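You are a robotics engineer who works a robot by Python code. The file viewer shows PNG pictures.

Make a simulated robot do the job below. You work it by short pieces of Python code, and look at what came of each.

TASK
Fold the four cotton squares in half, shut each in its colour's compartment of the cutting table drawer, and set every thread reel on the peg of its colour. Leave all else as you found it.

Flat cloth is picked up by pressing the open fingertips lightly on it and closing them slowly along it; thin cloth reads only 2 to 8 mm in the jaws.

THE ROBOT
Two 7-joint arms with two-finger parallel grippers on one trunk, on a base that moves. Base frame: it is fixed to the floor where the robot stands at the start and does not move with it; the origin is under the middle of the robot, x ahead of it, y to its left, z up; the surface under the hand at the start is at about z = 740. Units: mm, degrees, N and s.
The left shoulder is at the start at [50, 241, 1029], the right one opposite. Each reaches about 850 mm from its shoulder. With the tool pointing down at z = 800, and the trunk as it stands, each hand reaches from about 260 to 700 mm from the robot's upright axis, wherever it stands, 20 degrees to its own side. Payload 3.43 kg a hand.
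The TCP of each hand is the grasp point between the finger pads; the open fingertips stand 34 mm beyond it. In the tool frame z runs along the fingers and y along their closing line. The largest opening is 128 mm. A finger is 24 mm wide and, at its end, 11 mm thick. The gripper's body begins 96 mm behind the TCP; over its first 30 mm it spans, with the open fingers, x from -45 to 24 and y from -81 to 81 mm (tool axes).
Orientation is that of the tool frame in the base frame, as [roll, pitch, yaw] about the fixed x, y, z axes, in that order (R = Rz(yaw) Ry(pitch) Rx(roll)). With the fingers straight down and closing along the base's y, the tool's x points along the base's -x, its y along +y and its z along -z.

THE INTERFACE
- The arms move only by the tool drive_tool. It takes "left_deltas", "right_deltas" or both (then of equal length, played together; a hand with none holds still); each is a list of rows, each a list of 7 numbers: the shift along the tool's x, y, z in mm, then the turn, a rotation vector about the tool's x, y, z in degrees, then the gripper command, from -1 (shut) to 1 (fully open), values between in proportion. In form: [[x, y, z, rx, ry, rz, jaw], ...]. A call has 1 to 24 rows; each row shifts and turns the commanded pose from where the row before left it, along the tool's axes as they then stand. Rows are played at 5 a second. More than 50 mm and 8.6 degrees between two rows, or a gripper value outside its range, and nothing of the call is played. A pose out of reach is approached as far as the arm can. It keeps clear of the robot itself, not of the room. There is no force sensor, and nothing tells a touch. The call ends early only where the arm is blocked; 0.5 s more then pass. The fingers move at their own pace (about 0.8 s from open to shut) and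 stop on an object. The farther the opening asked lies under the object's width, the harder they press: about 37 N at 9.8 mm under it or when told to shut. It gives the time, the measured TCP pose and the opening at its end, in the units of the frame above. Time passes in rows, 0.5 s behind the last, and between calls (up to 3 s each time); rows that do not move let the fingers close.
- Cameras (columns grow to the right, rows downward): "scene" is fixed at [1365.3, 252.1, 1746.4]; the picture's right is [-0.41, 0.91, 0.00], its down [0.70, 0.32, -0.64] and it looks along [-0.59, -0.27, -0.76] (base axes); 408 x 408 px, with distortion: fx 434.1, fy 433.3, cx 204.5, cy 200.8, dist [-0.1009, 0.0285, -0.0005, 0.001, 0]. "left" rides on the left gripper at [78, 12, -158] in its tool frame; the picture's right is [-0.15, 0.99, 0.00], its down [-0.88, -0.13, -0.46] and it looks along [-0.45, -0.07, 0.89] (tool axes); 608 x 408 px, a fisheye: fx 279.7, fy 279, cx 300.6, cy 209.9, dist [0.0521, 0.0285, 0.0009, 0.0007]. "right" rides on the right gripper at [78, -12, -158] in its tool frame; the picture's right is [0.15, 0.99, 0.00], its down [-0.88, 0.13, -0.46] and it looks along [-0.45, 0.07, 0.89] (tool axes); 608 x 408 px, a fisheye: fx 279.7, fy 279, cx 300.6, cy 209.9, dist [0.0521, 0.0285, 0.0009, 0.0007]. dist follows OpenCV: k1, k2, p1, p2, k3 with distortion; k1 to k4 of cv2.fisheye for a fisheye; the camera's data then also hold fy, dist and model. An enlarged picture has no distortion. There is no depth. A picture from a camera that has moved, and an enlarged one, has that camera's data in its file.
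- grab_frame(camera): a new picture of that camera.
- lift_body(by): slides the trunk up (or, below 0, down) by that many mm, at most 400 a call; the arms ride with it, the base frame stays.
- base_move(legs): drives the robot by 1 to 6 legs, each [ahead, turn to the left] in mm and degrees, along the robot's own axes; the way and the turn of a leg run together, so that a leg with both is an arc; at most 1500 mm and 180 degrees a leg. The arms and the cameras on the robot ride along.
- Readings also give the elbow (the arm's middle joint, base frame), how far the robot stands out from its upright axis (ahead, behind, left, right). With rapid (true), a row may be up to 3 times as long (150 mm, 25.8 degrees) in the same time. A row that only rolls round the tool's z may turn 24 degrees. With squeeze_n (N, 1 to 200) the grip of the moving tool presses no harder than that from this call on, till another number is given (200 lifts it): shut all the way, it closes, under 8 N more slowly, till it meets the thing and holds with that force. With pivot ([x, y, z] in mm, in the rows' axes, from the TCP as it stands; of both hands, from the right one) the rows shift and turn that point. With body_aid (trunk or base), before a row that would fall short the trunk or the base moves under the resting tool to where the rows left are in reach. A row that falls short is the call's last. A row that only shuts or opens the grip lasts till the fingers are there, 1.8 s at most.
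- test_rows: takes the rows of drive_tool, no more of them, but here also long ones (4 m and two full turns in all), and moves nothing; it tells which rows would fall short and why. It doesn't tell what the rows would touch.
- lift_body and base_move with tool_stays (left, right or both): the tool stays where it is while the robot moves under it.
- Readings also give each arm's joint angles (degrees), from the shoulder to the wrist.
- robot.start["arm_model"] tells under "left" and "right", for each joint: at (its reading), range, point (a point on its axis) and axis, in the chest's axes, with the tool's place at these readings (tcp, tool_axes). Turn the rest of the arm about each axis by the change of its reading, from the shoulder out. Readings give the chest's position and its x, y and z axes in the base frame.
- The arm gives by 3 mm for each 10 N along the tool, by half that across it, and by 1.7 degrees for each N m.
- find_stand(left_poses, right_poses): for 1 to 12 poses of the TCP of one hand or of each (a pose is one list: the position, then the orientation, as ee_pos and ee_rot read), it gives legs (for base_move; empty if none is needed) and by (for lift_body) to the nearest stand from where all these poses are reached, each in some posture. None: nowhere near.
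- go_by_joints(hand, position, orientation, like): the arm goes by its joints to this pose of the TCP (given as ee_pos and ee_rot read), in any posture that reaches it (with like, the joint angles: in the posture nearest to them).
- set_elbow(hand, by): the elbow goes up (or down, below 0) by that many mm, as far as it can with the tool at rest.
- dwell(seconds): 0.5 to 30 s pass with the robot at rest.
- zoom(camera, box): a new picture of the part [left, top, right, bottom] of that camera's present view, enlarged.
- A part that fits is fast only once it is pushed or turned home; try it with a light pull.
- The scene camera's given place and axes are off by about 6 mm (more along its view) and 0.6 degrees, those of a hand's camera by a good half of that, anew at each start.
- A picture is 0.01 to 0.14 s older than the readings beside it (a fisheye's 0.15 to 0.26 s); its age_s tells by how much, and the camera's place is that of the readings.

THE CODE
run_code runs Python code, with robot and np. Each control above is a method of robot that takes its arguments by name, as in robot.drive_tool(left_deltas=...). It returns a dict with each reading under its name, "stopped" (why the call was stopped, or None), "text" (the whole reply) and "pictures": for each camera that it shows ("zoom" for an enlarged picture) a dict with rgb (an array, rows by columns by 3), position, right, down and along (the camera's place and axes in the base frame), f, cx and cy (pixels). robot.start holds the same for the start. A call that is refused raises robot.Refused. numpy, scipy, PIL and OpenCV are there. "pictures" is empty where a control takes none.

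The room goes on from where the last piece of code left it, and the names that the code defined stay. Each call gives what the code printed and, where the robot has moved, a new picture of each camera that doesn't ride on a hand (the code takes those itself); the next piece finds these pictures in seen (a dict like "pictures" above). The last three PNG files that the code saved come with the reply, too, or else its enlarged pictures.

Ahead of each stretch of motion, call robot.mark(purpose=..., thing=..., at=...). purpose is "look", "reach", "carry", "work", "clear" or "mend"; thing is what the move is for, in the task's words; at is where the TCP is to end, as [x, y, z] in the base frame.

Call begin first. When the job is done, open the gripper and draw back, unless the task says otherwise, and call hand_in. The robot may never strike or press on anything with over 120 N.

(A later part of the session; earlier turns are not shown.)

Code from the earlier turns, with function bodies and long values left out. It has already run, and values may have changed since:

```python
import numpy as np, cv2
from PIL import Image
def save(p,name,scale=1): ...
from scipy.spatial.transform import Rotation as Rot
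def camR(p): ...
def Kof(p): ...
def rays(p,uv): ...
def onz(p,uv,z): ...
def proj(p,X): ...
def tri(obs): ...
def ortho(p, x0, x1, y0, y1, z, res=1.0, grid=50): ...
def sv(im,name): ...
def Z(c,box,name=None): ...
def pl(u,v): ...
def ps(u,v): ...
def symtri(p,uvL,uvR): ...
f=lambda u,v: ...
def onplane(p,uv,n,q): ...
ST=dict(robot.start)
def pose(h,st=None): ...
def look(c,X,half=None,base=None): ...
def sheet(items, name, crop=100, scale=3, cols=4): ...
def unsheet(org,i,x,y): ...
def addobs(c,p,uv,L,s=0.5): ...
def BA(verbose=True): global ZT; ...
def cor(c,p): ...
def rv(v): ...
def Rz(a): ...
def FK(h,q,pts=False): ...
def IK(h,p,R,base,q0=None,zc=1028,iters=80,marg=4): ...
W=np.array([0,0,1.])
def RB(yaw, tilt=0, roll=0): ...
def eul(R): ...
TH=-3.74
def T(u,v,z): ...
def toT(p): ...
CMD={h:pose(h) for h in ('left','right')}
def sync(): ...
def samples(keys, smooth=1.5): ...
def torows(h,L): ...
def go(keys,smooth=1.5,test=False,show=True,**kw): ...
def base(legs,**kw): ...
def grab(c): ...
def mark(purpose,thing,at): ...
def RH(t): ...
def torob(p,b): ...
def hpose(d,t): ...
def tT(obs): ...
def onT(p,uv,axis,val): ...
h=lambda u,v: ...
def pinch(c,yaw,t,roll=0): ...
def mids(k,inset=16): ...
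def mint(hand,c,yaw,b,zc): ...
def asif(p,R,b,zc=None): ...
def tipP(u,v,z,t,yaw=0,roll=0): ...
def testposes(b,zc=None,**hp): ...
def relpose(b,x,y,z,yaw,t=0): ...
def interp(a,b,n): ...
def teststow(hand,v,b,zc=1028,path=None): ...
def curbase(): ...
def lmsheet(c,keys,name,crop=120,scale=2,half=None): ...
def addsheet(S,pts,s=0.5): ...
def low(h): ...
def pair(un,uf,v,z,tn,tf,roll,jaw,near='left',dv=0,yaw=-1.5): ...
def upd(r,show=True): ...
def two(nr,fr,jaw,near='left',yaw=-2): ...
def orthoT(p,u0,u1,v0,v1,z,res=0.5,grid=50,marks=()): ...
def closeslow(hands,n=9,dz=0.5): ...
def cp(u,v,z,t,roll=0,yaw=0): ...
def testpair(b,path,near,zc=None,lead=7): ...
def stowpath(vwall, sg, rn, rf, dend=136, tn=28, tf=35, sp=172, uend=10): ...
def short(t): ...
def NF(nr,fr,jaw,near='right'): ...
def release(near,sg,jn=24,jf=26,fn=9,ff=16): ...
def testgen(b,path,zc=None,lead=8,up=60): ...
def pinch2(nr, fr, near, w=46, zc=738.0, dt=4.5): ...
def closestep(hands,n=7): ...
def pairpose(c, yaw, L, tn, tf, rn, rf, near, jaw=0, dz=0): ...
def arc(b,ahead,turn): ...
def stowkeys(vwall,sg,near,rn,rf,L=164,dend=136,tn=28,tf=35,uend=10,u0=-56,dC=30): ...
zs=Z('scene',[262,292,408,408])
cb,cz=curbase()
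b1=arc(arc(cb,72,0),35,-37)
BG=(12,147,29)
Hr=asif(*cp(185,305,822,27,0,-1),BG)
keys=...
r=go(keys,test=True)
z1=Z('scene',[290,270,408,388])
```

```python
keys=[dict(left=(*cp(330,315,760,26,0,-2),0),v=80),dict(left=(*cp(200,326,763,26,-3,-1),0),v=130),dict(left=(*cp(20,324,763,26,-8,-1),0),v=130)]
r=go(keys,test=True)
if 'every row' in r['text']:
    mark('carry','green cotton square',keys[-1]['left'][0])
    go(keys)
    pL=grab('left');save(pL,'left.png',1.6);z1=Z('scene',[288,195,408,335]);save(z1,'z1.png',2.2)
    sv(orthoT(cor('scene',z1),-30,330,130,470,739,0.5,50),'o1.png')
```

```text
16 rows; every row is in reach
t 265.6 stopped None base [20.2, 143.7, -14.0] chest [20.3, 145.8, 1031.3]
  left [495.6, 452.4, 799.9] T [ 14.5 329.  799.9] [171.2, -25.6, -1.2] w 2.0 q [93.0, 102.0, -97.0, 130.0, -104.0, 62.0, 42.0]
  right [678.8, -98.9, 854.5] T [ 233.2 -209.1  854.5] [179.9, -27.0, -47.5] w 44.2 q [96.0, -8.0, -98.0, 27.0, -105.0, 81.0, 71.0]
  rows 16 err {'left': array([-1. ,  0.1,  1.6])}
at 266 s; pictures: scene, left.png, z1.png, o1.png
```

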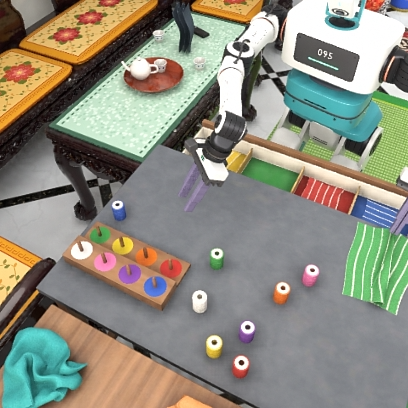

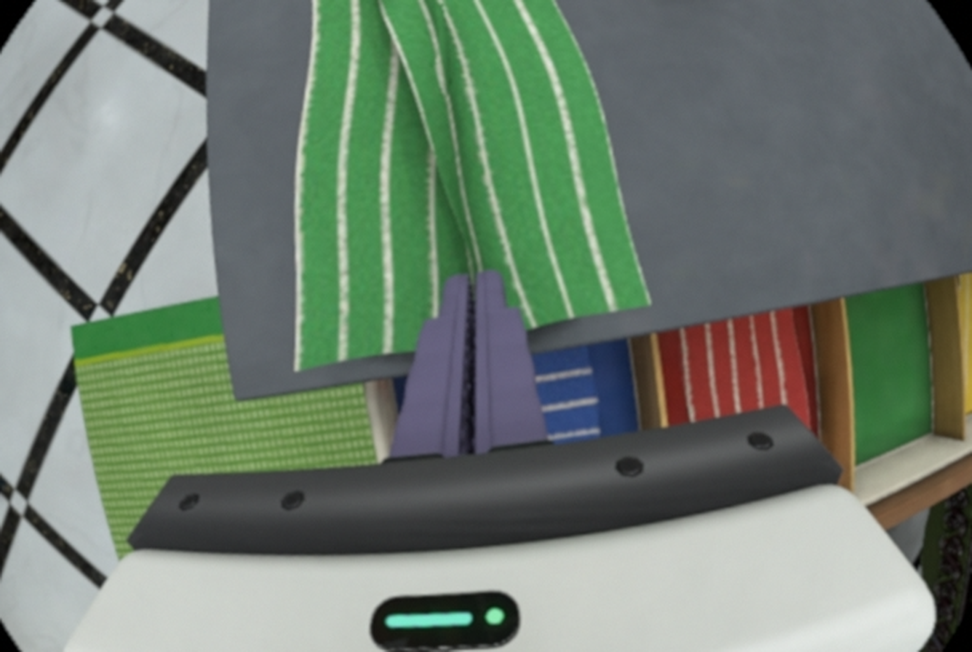

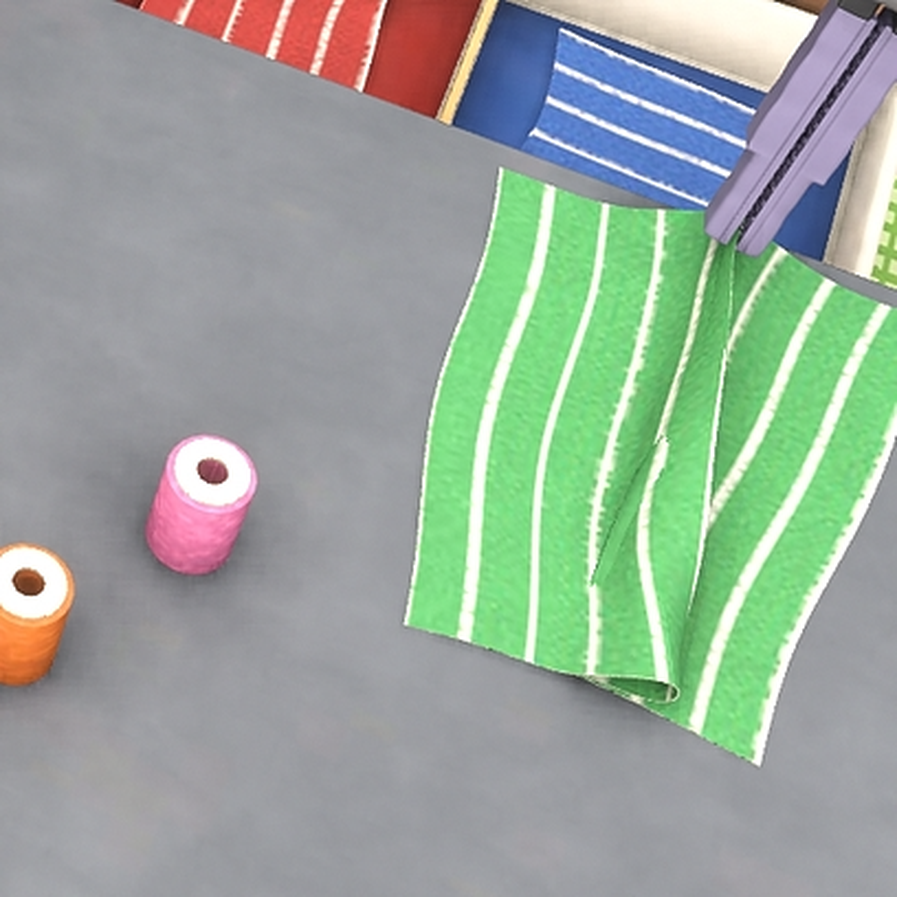

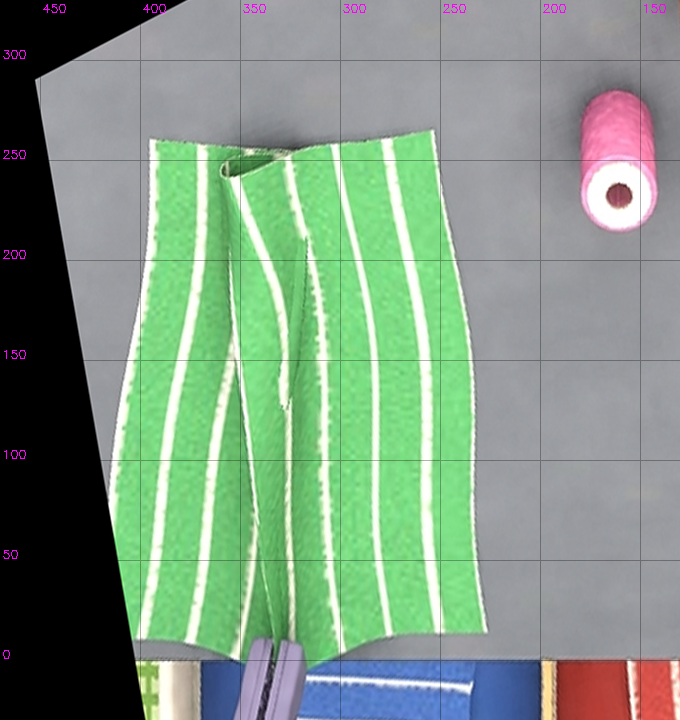

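```python
import inspect
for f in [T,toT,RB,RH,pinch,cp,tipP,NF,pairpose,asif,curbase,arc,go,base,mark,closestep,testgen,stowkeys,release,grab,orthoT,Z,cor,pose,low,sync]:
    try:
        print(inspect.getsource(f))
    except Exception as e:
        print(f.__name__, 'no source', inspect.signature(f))
print({k:v for k,v in ST.items() if k not in ('pictures','text')})
```

```text
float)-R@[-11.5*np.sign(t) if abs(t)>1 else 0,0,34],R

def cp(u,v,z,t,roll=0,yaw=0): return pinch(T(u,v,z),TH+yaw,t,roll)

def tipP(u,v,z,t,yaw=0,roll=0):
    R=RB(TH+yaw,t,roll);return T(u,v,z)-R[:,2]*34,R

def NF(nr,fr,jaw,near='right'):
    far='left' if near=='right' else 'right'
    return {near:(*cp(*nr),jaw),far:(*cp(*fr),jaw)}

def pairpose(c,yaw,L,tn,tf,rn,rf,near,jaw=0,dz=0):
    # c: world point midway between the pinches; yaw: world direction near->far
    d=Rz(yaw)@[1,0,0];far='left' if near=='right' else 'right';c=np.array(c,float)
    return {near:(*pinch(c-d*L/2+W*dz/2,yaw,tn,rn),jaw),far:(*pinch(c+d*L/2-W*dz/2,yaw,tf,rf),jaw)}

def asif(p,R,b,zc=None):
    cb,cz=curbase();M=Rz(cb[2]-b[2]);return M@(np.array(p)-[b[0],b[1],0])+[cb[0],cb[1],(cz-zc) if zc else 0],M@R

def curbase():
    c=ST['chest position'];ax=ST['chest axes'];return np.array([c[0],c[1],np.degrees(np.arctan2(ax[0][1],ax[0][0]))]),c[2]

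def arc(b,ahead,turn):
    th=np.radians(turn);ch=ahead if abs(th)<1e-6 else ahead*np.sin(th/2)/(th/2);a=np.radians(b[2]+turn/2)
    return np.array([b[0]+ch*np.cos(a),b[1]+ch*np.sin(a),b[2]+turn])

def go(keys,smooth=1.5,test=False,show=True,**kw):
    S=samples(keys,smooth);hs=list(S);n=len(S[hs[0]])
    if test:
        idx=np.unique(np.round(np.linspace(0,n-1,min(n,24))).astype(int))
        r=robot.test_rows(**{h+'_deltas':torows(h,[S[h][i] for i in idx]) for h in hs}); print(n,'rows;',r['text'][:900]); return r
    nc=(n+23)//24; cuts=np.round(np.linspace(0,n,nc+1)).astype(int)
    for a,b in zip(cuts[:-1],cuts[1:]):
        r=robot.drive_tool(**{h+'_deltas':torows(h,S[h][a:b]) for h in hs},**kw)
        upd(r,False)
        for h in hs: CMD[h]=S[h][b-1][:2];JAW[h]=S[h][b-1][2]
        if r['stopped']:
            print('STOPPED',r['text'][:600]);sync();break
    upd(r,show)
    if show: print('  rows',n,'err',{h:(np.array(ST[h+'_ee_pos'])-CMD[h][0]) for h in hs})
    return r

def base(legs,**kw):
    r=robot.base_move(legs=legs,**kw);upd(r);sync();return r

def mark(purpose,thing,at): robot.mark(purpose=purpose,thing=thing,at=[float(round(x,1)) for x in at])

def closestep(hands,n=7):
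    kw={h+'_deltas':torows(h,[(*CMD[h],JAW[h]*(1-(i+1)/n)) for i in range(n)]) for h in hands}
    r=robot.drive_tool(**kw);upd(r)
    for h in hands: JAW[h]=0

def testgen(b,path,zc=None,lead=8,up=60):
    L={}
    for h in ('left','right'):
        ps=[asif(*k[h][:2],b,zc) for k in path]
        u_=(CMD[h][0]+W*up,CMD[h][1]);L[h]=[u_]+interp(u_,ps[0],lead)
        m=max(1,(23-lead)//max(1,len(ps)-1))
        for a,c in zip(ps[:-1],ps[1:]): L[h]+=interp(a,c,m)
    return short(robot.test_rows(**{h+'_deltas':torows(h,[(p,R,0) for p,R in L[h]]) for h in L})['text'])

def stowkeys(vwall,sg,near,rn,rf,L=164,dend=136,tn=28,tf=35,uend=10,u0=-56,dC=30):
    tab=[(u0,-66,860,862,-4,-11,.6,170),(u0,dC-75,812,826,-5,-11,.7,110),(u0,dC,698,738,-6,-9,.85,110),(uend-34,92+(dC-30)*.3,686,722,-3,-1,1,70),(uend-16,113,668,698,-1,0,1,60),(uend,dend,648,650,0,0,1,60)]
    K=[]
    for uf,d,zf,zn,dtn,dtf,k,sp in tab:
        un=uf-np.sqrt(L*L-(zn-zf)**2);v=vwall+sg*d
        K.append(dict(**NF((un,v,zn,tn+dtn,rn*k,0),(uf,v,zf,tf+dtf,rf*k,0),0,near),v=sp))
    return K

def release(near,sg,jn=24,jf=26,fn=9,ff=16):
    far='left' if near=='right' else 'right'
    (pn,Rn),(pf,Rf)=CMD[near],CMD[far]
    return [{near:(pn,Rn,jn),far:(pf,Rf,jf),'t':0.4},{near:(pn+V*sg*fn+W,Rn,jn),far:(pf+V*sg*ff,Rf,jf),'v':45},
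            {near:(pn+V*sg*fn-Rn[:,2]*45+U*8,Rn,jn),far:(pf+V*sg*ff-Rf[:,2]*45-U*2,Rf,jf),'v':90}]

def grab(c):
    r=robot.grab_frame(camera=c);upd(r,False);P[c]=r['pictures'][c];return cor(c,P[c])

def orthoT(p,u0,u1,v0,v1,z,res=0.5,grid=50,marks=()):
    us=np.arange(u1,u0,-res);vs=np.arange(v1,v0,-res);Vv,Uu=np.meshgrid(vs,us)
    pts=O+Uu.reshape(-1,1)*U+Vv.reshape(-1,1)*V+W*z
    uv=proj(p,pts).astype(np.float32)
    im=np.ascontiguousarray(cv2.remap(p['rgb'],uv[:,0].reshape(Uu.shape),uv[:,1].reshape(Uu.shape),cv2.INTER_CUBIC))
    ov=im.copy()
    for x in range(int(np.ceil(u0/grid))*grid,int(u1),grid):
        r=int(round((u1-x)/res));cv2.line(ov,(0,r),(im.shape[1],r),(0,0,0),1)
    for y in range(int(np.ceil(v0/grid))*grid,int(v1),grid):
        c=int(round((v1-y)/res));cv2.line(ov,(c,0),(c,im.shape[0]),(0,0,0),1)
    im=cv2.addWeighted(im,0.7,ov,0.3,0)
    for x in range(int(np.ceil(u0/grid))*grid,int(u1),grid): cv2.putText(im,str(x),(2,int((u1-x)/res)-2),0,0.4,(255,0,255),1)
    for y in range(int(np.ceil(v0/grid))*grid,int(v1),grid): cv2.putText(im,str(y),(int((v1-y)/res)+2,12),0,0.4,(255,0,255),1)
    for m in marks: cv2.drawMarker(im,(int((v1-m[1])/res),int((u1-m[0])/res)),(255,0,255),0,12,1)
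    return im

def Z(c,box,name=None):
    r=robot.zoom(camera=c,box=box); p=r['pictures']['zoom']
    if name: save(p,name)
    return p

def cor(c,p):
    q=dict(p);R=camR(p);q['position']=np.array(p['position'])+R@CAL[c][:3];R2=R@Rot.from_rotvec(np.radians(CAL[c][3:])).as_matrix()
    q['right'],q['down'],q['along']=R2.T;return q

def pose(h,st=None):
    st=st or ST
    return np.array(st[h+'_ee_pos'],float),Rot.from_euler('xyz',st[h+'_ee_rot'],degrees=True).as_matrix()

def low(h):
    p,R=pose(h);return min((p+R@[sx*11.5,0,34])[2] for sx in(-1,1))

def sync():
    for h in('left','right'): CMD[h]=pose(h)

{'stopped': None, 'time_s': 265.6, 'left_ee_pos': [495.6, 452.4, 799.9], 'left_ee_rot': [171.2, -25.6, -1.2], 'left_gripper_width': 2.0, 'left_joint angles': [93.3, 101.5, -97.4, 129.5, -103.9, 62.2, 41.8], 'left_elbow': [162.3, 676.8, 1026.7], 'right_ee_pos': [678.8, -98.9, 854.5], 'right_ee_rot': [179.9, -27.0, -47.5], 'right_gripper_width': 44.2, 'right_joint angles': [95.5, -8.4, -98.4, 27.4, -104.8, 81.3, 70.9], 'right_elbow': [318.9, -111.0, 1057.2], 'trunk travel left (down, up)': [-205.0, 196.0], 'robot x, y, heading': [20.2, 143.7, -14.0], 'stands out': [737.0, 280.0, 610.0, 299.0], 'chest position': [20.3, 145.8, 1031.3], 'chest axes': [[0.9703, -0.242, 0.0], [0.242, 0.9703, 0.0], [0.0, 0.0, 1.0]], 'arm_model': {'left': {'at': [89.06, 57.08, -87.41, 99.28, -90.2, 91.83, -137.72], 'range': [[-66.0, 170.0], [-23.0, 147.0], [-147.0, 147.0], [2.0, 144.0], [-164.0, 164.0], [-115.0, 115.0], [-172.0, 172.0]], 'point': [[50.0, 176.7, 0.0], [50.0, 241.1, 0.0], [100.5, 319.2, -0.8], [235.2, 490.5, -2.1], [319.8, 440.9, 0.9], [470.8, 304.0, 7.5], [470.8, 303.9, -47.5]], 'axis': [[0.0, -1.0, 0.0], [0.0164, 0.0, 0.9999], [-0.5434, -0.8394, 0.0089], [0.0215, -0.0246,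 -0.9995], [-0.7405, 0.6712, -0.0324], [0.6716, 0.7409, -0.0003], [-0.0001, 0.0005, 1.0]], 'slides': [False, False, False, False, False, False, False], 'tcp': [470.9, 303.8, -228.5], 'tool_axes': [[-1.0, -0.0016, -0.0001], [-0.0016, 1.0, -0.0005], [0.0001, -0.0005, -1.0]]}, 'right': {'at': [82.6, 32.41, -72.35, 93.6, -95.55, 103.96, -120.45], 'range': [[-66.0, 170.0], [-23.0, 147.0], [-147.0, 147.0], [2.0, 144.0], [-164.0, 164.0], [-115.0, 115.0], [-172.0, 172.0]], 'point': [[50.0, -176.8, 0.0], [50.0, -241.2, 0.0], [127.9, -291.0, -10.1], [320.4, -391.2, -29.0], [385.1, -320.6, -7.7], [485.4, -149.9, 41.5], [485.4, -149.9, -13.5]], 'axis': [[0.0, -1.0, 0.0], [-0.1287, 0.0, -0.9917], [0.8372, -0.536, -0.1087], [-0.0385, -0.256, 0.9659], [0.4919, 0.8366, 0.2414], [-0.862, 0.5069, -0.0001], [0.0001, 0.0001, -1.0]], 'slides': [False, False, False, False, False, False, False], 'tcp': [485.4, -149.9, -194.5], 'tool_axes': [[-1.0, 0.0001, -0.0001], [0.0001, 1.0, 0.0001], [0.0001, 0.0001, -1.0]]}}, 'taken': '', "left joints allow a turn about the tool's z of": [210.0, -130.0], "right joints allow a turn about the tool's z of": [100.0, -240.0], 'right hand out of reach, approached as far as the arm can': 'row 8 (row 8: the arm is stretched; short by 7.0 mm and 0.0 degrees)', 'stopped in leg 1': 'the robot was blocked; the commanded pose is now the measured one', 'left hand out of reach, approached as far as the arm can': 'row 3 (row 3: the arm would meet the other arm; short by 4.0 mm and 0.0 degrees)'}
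at 266 s; pictures: none, as the robot has not moved
```

```python
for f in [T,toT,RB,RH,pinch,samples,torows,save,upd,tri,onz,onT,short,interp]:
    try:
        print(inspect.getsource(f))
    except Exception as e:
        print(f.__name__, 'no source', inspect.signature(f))
pl=grab('left');pr=grab('right');ps=grab('scene')
save(pl,'l',1.5);save(pr,'r',1.5);save(ps,'s',2.2)
```

```text
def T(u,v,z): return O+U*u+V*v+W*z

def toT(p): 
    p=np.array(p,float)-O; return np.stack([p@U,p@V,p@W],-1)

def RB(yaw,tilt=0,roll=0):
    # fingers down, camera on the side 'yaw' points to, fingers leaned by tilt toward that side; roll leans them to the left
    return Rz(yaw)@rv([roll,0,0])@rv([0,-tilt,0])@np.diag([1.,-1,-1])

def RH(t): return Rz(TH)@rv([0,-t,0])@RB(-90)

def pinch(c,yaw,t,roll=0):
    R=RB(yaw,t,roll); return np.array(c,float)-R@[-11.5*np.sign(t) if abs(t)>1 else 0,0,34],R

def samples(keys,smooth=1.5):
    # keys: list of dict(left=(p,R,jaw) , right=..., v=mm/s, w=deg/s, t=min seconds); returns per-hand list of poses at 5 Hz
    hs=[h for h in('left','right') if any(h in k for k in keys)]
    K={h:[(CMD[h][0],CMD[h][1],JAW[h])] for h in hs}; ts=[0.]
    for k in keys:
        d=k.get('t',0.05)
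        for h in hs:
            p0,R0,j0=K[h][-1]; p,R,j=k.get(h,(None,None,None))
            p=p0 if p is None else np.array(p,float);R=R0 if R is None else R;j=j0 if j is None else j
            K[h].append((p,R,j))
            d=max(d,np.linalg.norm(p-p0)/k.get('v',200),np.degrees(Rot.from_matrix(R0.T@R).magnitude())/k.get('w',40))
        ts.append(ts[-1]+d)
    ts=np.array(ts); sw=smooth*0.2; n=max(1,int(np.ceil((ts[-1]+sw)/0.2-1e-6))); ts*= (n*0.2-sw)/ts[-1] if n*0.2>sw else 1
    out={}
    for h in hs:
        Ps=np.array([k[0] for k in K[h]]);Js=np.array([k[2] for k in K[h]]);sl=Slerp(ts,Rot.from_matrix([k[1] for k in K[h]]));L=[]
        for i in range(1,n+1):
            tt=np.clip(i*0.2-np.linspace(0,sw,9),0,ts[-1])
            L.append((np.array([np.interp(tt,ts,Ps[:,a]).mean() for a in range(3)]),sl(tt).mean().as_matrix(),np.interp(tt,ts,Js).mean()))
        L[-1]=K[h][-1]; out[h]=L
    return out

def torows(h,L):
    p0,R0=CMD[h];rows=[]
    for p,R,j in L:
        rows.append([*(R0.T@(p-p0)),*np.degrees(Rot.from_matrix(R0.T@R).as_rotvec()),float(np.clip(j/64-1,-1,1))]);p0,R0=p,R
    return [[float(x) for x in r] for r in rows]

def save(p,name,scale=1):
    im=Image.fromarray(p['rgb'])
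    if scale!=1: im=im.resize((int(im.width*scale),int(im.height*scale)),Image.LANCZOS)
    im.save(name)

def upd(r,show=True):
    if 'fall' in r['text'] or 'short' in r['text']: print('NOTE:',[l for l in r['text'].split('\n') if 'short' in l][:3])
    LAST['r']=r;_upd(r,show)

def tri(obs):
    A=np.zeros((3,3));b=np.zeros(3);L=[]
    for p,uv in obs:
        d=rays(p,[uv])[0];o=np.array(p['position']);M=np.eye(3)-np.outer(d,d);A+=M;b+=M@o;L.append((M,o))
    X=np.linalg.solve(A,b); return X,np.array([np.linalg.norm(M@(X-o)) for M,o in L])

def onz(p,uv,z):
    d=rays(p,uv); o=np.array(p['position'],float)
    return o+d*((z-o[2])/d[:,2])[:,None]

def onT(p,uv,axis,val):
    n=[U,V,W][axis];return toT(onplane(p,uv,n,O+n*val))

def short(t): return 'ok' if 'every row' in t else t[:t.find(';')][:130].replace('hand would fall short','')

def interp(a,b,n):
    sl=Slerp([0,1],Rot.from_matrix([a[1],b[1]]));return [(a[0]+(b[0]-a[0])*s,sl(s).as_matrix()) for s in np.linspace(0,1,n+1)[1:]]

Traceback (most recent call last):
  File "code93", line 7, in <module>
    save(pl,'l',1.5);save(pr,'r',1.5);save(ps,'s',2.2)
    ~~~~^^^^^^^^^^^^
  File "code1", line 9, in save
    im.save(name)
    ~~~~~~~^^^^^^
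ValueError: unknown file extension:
at 266 s; pictures: none, as the robot has not moved
```

```python
save(pl,'l.png',1.5);save(pr,'r.png',1.5);save(ps,'s.png',2.2)
```

```text
at 266 s; pictures: l.png, r.png, s.png
```

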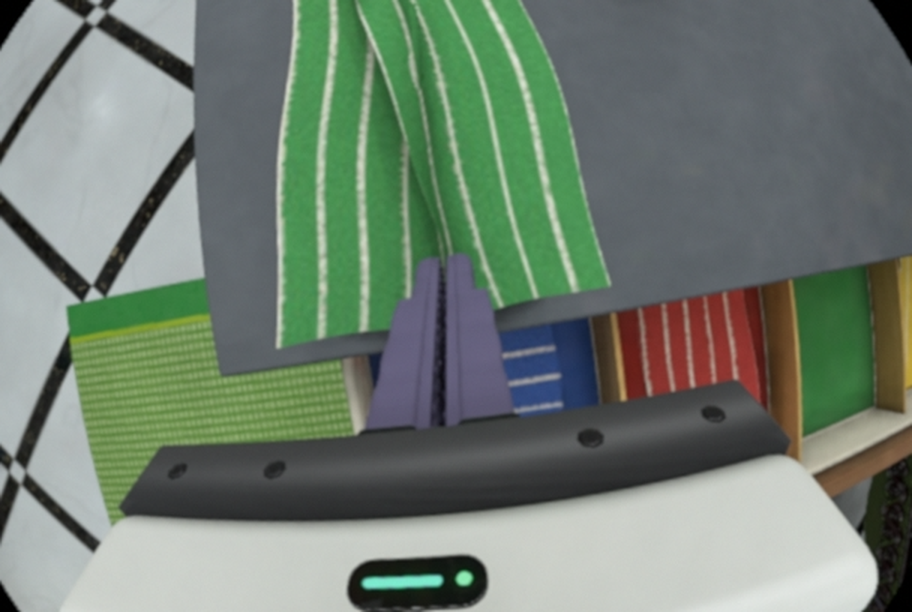

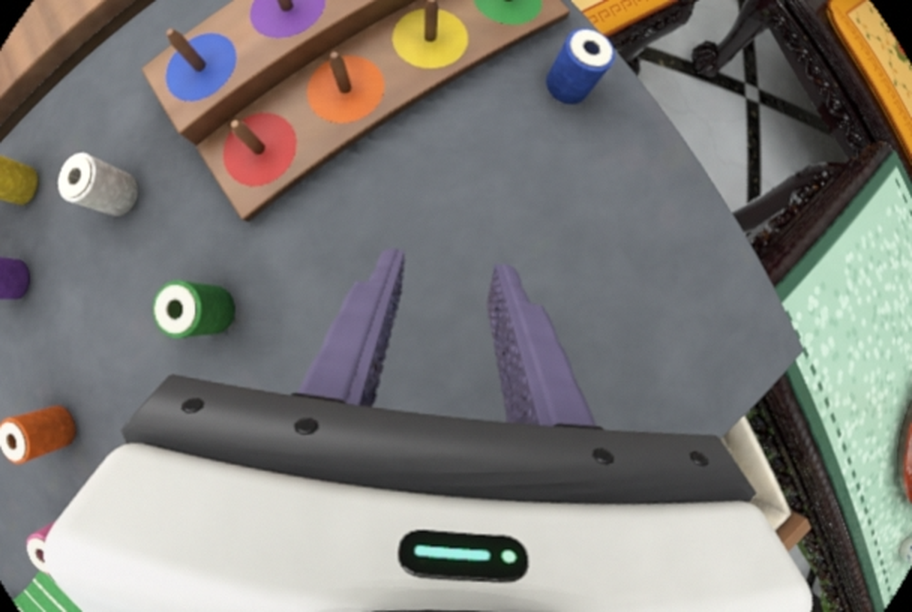

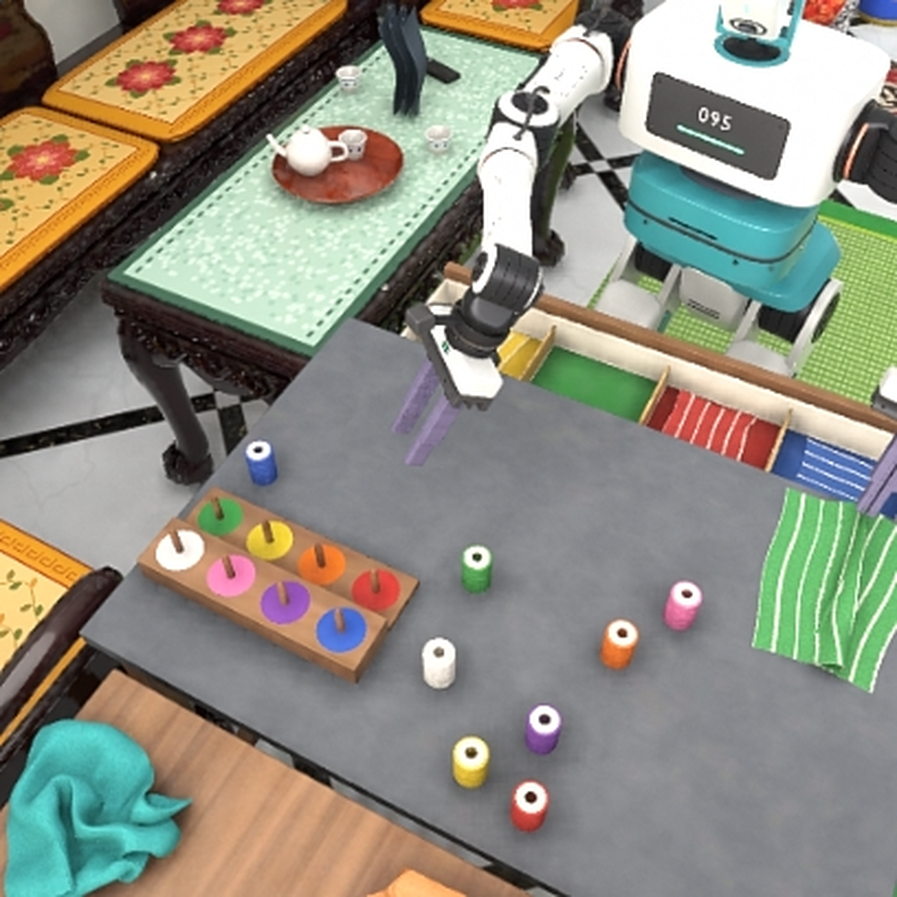

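```python
zs=cor('scene',Z('scene',[318,200,408,330]));save(zs,'zs.png',1.6)
zl=cor('left',Z('left',[150,0,450,240]));save(zl,'zl.png',1.5)
Image.fromarray(orthoT(zs,-20,300,180,470,741,0.4)).save('o.png')
print(zs['rgb'].shape,zl['rgb'].shape)
```

```text
(408, 408, 3) (608, 608, 3)
at 266 s; pictures: zs.png, zl.png, o.png
```

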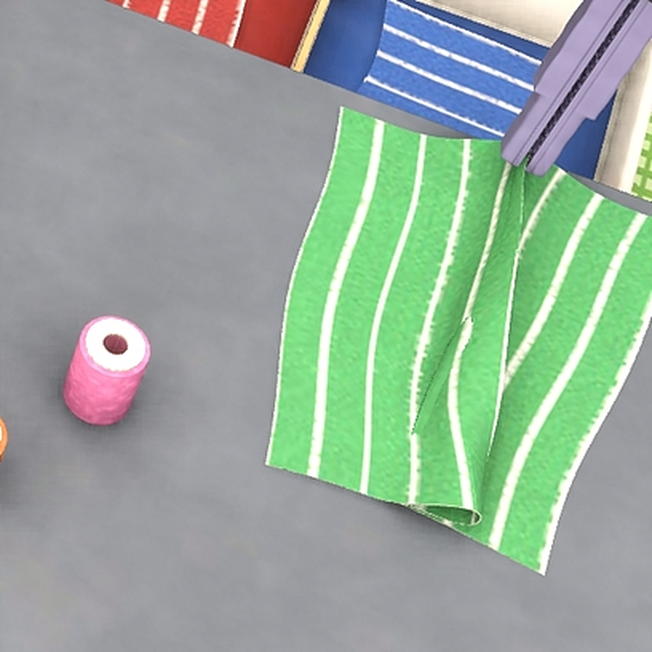

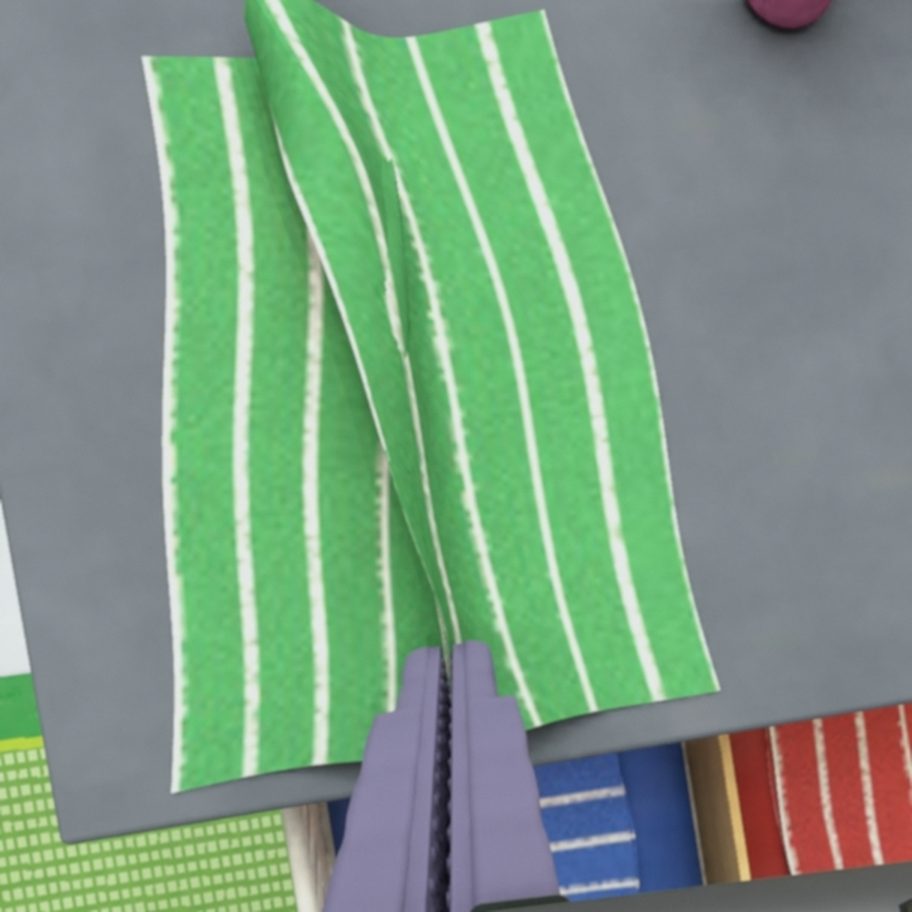

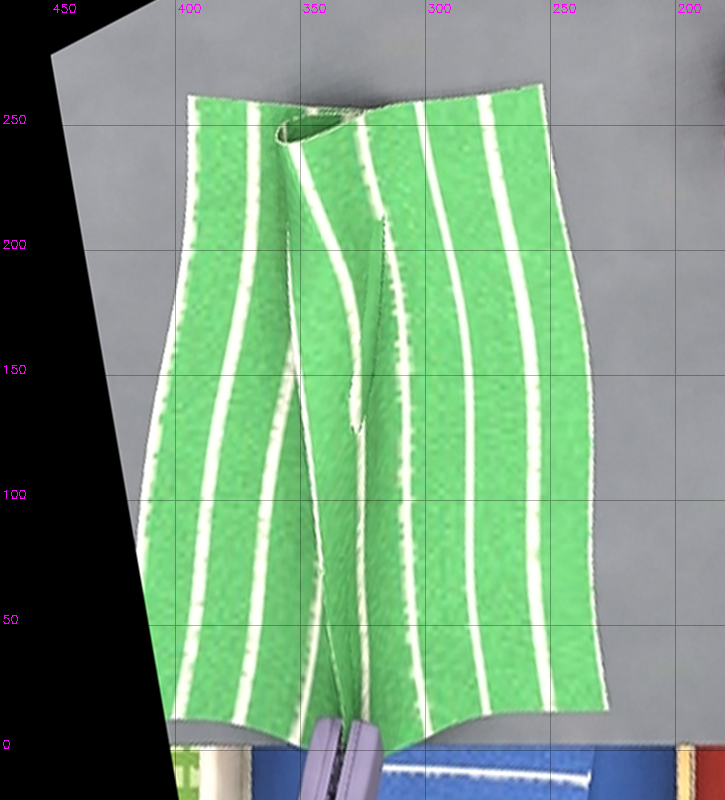

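```python
k=cp(32,316,806,24,-8,-1)
mark('work','green cotton square',k[0])
r=go([dict(left=(*k,0),v=50)])
zs=cor('scene',Z('scene',[318,200,408,330]));save(zs,'zs.png',1.6)
zl=cor('left',Z('left',[150,0,450,240]));save(zl,'zl.png',1.2)
Image.fromarray(orthoT(zs,-20,300,180,470,741,0.4)).save('o.png')
```

```text
t 267.5 stopped None base [20.2, 143.7, -14.0] chest [20.3, 145.9, 1031.3]
  left [510.1, 444.6, 843.6] T [ 29.4 322.2 843.6] [171.3, -23.4, -1.2] w 2.0 q [96.0, 97.0, -90.0, 126.0, -96.0, 72.0, 41.0]
  right [678.8, -98.9, 854.6] T [ 233.2 -209.1  854.6] [179.9, -27.2, -47.6] w 44.2 q [96.0, -8.0, -98.0, 27.0, -105.0, 81.0, 71.0]
  rows 7 err {'left': array([0.8, 1.1, 2.2])}
at 267 s; pictures: scene, zs.png, zl.png, o.png
```

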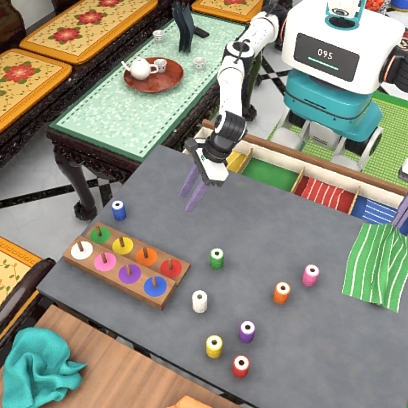

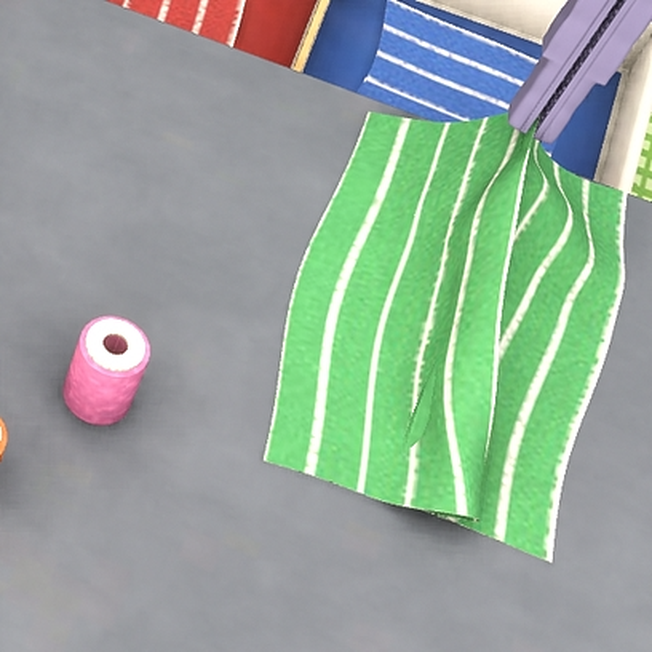

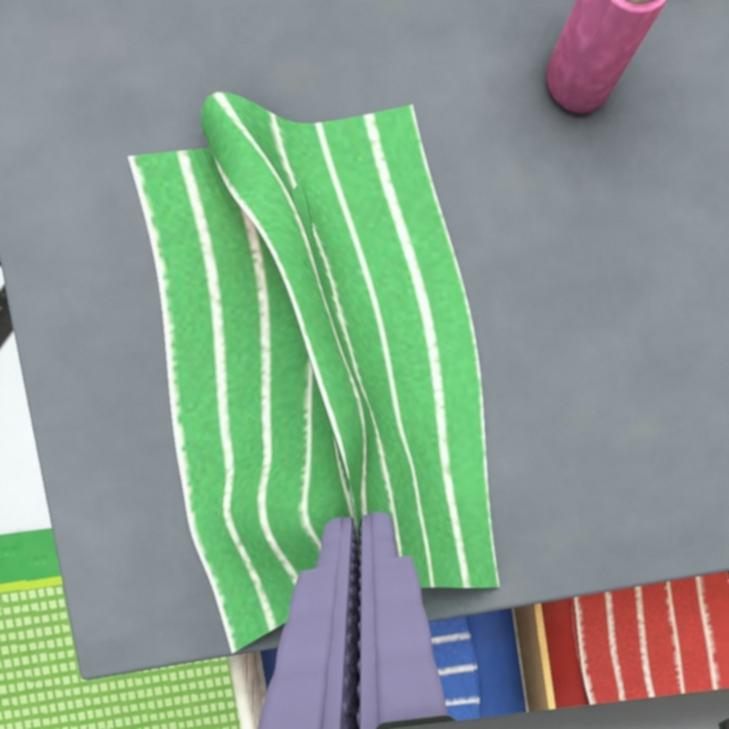

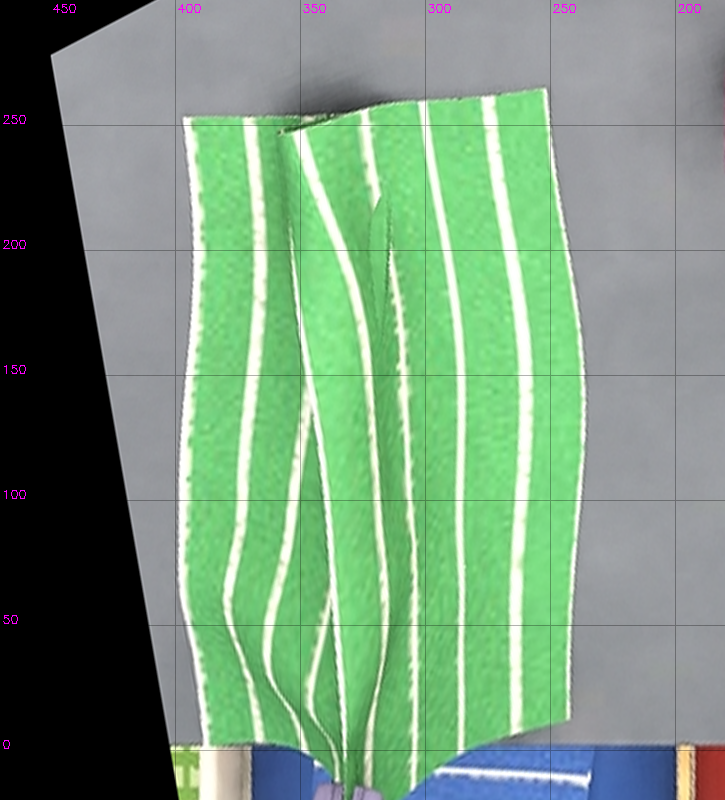

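```python
def t2(a,b): 
    X,e=tri([(zl,np.array(a)/1.2),(zs,np.array(b)/1.6)]);return toT(X).round(1),e.round(1)
print('s4 end',t2((218,93),(463,515)),'s3 end',t2((272,114),(411,505)),'s2',t2((320,124),(363,493)),'corner',t2((412,105),(265,460)),t2((129,156),(552,562)),t2((182,152),(500,540)))
print(toT(zl['position']),toT(zs['position']))
zs2=cor('scene',Z('scene',[360,260,408,312]));save(zs2,'zs2.png',1.6)
for b in [(10,147,29),(10,147,35)]:
  for far in [(185,325,830,27,10,0),(195,335,765,27,10,0),(195,335,765,30,5,0),(195,335,765,30,0,0),(195,335,765,30,-8,0),(180,330,770,30,8,0)]:
    path=[dict(left=CMD['left'],right=cp(far[0]-10,far[1]-20,far[2]+50,*far[3:])),dict(left=CMD['left'],right=cp(*far))]
    print(b,far,testgen(b,path))
```

```text
s4 end (array([260.5, 346. , 760.8]), array([1.9, 1.9])) s3 end (array([259.1, 322.9, 748.6]), array([2.3, 2.3])) s2 (array([258.7, 300. , 740.8]), array([2.8, 2.8])) corner (array([263.5, 250.8, 740.7]), array([1.9, 1.9])) (array([252.7, 395.2, 740.3]), array([1.9, 1.9])) (array([252.3, 369.4, 740. ]), array([1.9, 1.9]))
[  36.4  330.8 1016.3] [ 892.4  184.5 1741. ]
(10, 147, 29) (185, 325, 830, 27, 10, 0) ok
(10, 147, 29) (195, 335, 765, 27, 10, 0) ok
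(10, 147, 29) (195, 335, 765, 30, 5, 0) left : row 9 (row 9: the arm would meet the other arm
(10, 147, 29) (195, 335, 765, 30, 0, 0) left : row 9, 10, 11, 12, 13, 14, 15, 16, 17 (row 9: the arm would meet the other arm
(10, 147, 29) (195, 335, 765, 30, -8, 0) right : row 4, 5, 6, 7, 8, 9, 10, 11, 12, 13, 14, 15, 16, 17, 18, 19, 20, 21, 22, 23, 24 (row 4: the arm is s
(10, 147, 29) (180, 330, 770, 30, 8, 0) right : row 15, 16, 17, 18, 19, 20, 21, 22, 23, 24 (row 15: the arm would meet the other arm
(10, 147, 35) (185, 325, 830, 27, 10, 0) ok
(10, 147, 35) (195, 335, 765, 27, 10, 0) ok
(10, 147, 35) (195, 335, 765, 30, 5, 0) left : row 9, 10 (row 9: the arm would meet the other arm
(10, 147, 35) (195, 335, 765, 30, 0, 0) left : row 9, 10, 11, 12, 13, 14 (row 9: the arm would meet the other arm
(10, 147, 35) (195, 335, 765, 30, -8, 0) left : row 9, 10, 11, 12, 13 (row 9: the arm would meet the other arm
(10, 147, 35) (180, 330, 770, 30, 8, 0) right : row 15, 16, 17, 18, 19, 20, 21, 22, 23, 24 (row 15: the arm would meet the other arm
at 267 s; pictures: scene, zs2.png
```

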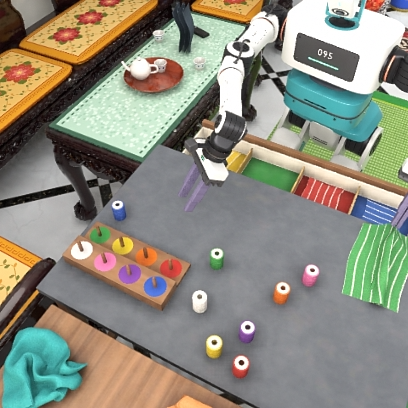

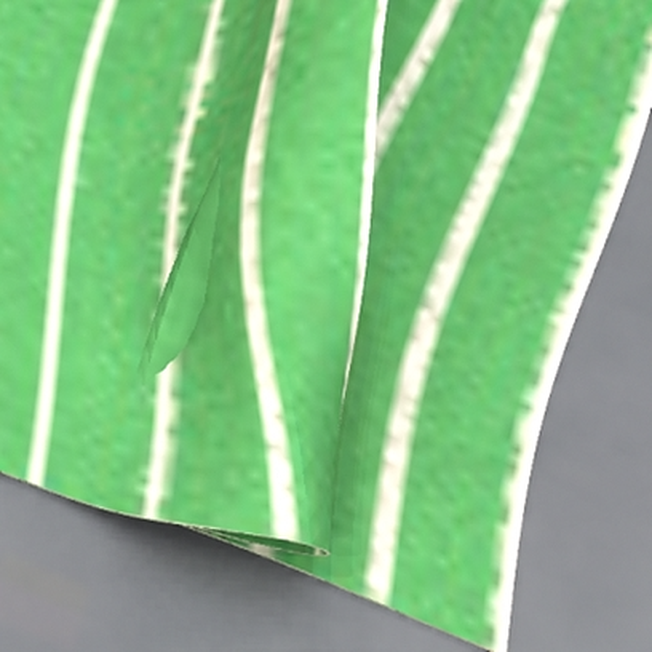

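```python
cb,cz=curbase();b=arc(cb,-10,43);print(cb,b)
def ride(p,R,b):
    cb,cz=curbase();M=Rz(b[2]-cb[2]);return M@(np.array(p)-[cb[0],cb[1],0])+[b[0],b[1],0],M@R
pe,Re=ride(*CMD['right'],b)
print(toT(pe),toT(pe+Re@[-11.5,0,34]),Rot.from_matrix(Rz(-TH)@Re@np.diag([1.,-1,-1])).as_euler('yxz',degrees=True))
print(testgen(b,[dict(left=CMD['left'],right=(pe+W*0.1,Re)),dict(left=CMD['left'],right=(pe,Re))]))
for far in [(195,320,815,27,10,0),(200,335,800,25,10,0),(200,335,746,25,10,0),(200,335,746,22,4,0),(200,335,746,18,0,0),(200,320,766,22,4,0),(200,320,766,25,10,0)]:
    path=[dict(left=CMD['left'],right=cp(200,320,815,25,10,0)),dict(left=CMD['left'],right=cp(*far))]
    print(far,testgen(b,path))
# crest line from the left camera at assumed heights
for px in [(335,440),(310,365),(280,270),(245,215),(218,165)]:
    print(px,[onT(zl,[np.array(px)/1.2],2,z)[0].round(0) for z in (755,770,785,800)])
```

```text
[ 20.3 145.9 -14. ] [ 10.6 144.6  29. ]
[178.2 303.2 857.5] [183.4 303.1 822. ] [-27.   0.  -1.]
ok
(195, 320, 815, 27, 10, 0) ok
(200, 335, 800, 25, 10, 0) ok
(200, 335, 746, 25, 10, 0) ok
(200, 335, 746, 22, 4, 0) right : row 17, 18, 19, 20, 21, 22, 23, 24 (row 17: the arm is stretched
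(200, 335, 746, 18, 0, 0) right : row 14, 15, 16, 17, 18, 19, 20, 21, 22, 23, 24 (row 14: the arm is stretched
(200, 320, 766, 22, 4, 0) right : row 20, 21, 22, 23, 24 (row 20: joint 4 at its end (1 is at the shoulder)
(200, 320, 766, 25, 10, 0) ok
(335, 440) [array([ 98., 316., 755.]), array([ 94., 317., 770.]), array([ 91., 317., 785.]), array([ 87., 318., 800.])]
(310, 365) [array([135., 322., 755.]), array([130., 323., 770.]), array([124., 323., 785.]), array([118., 324., 800.])]
(280, 270) [array([182., 329., 755.]), array([173., 329., 770.]), array([165., 329., 785.]), array([157., 329., 800.])]
(245, 215) [array([209., 341., 755.]), array([199., 341., 770.]), array([189., 340., 785.]), array([179., 339., 800.])]
(218, 165) [array([233., 350., 755.]), array([222., 349., 770.]), array([210., 348., 785.]), array([199., 347., 800.])]
at 267 s; pictures: scene
```

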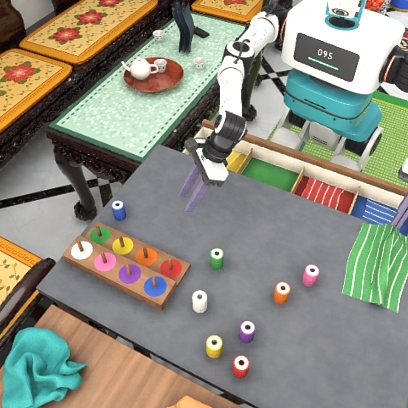

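```python
mark('reach','green cotton square',pe)
r=base([[-10,43]],tool_stays='left')
zs=cor('scene',Z('scene',[318,200,408,330]));save(zs,'zs.png',1.6)
zl=cor('left',Z('left',[150,0,450,240]));save(zl,'zl.png',1.2)
zr=cor('right',Z('right',[180,40,420,280]));save(zr,'zr.png',1.4)
```

```text
t 271.7 stopped stopped in leg 1: the robot was blocked; the commanded pose is now the measured one base [13.3, 144.7, 2.2] chest [18.7, 147.5, 1034.3]
  left [506.8, 450.6, 842.9] T [ 25.8 328.  842.9] [171.1, -23.4, -0.5] w 2.0 q [97.0, 68.0, -94.0, 113.0, -96.0, 68.0, 42.0]
  right [720.5, 116.5, 855.5] T [260.8   8.5 855.5] [-179.7, -27.0, -30.3] w 44.2 q [94.0, -20.0, -96.0, 7.0, -105.0, 79.0, 61.0]
at 272 s; pictures: scene, zs.png, zl.png, zr.png
```

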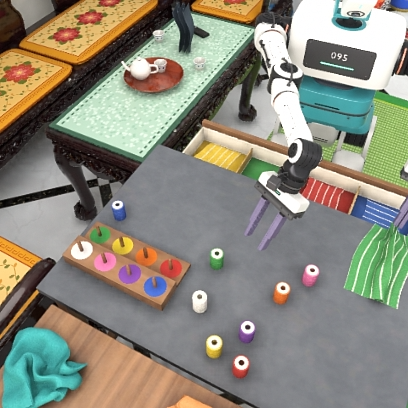

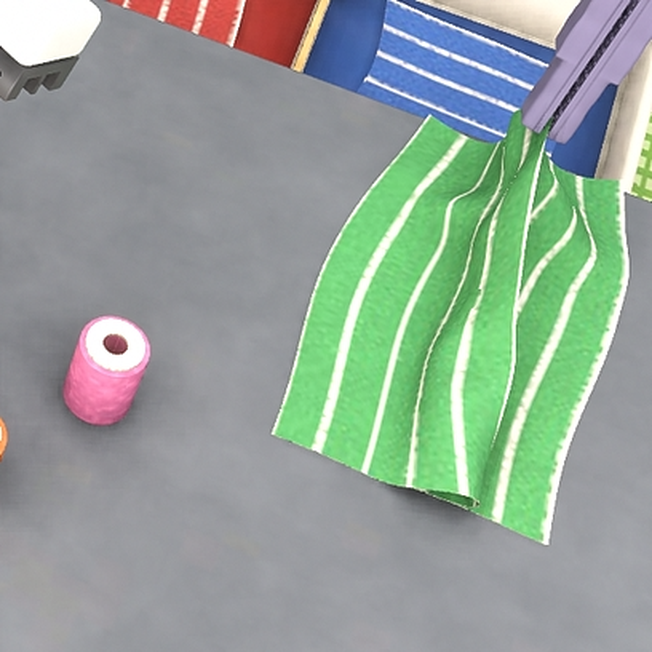

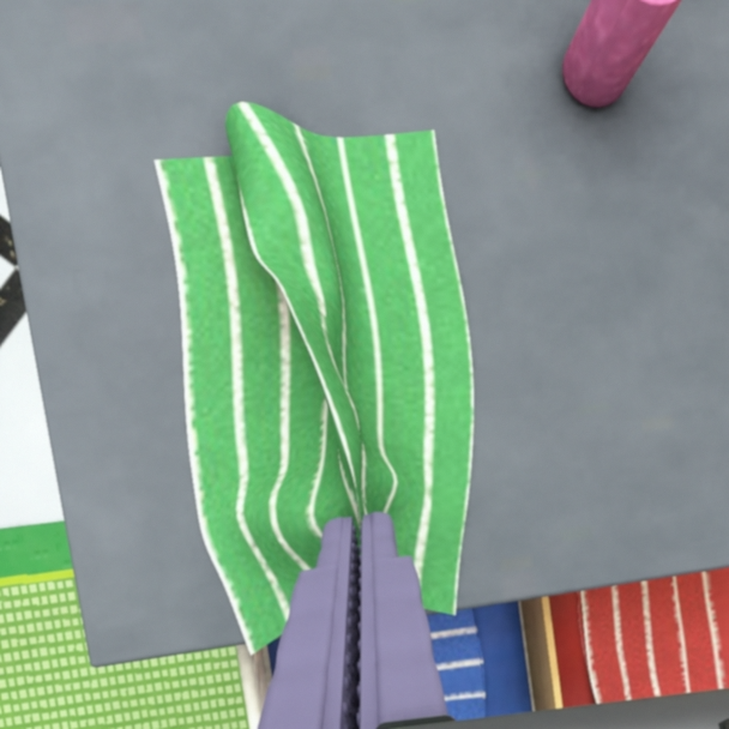

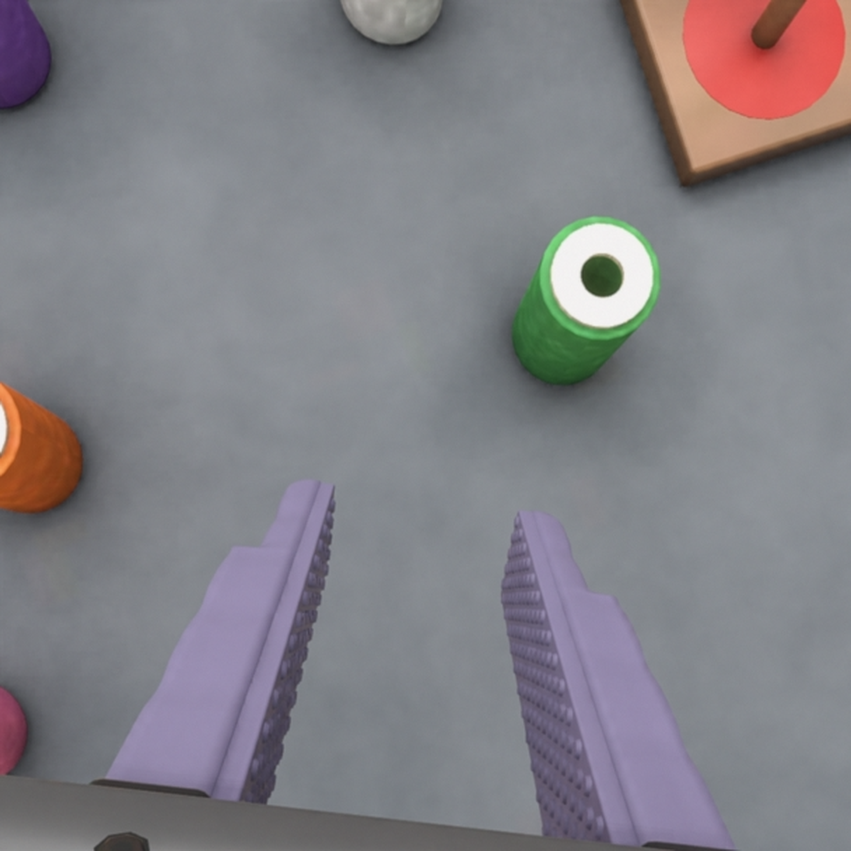

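```python
print(r['text'][:2500])
ps=grab('scene');save(ps,'s.png',2.2)
z1=cor('scene',Z('scene',[260,20,408,220]));save(z1,'z1.png',2.2)
Image.fromarray(orthoT(ps,-300,50,-450,450,658,0.8)).save('o.png')
```

```text
time_s: 271.7
left_ee_pos: [506.8, 450.6, 842.9]
left_ee_rot: [171.1, -23.4, -0.5]
left_gripper_width: 2.0
left_joint angles: [96.6, 68.5, -93.5, 113.0, -95.8, 68.1, 41.5]
left_elbow: [176.0, 674.0, 1048.5]
right_ee_pos: [720.5, 116.5, 855.5]
right_ee_rot: [-179.7, -27.0, -30.3]
right_gripper_width: 44.2
right_joint angles: [93.7, -19.9, -96.5, 6.8, -105.1, 78.7, 61.0]
right_elbow: [353.5, 40.2, 1050.9]
trunk travel left (down, up): [-205.0, 196.0]
robot x, y, heading: [13.3, 144.7, 2.2]
stands out: [741.0, 280.0, 586.0, 306.0]
chest position: [18.7, 147.5, 1034.3]
chest axes: [[0.9993, 0.0386, -0.0001], [-0.0386, 0.9993, -0.0001], [0.0001, 0.0001, 1.0]]
stopped in leg 1: the robot was blocked; the commanded pose is now the measured one
at 272 s; pictures: s.png, z1.png, o.png
```

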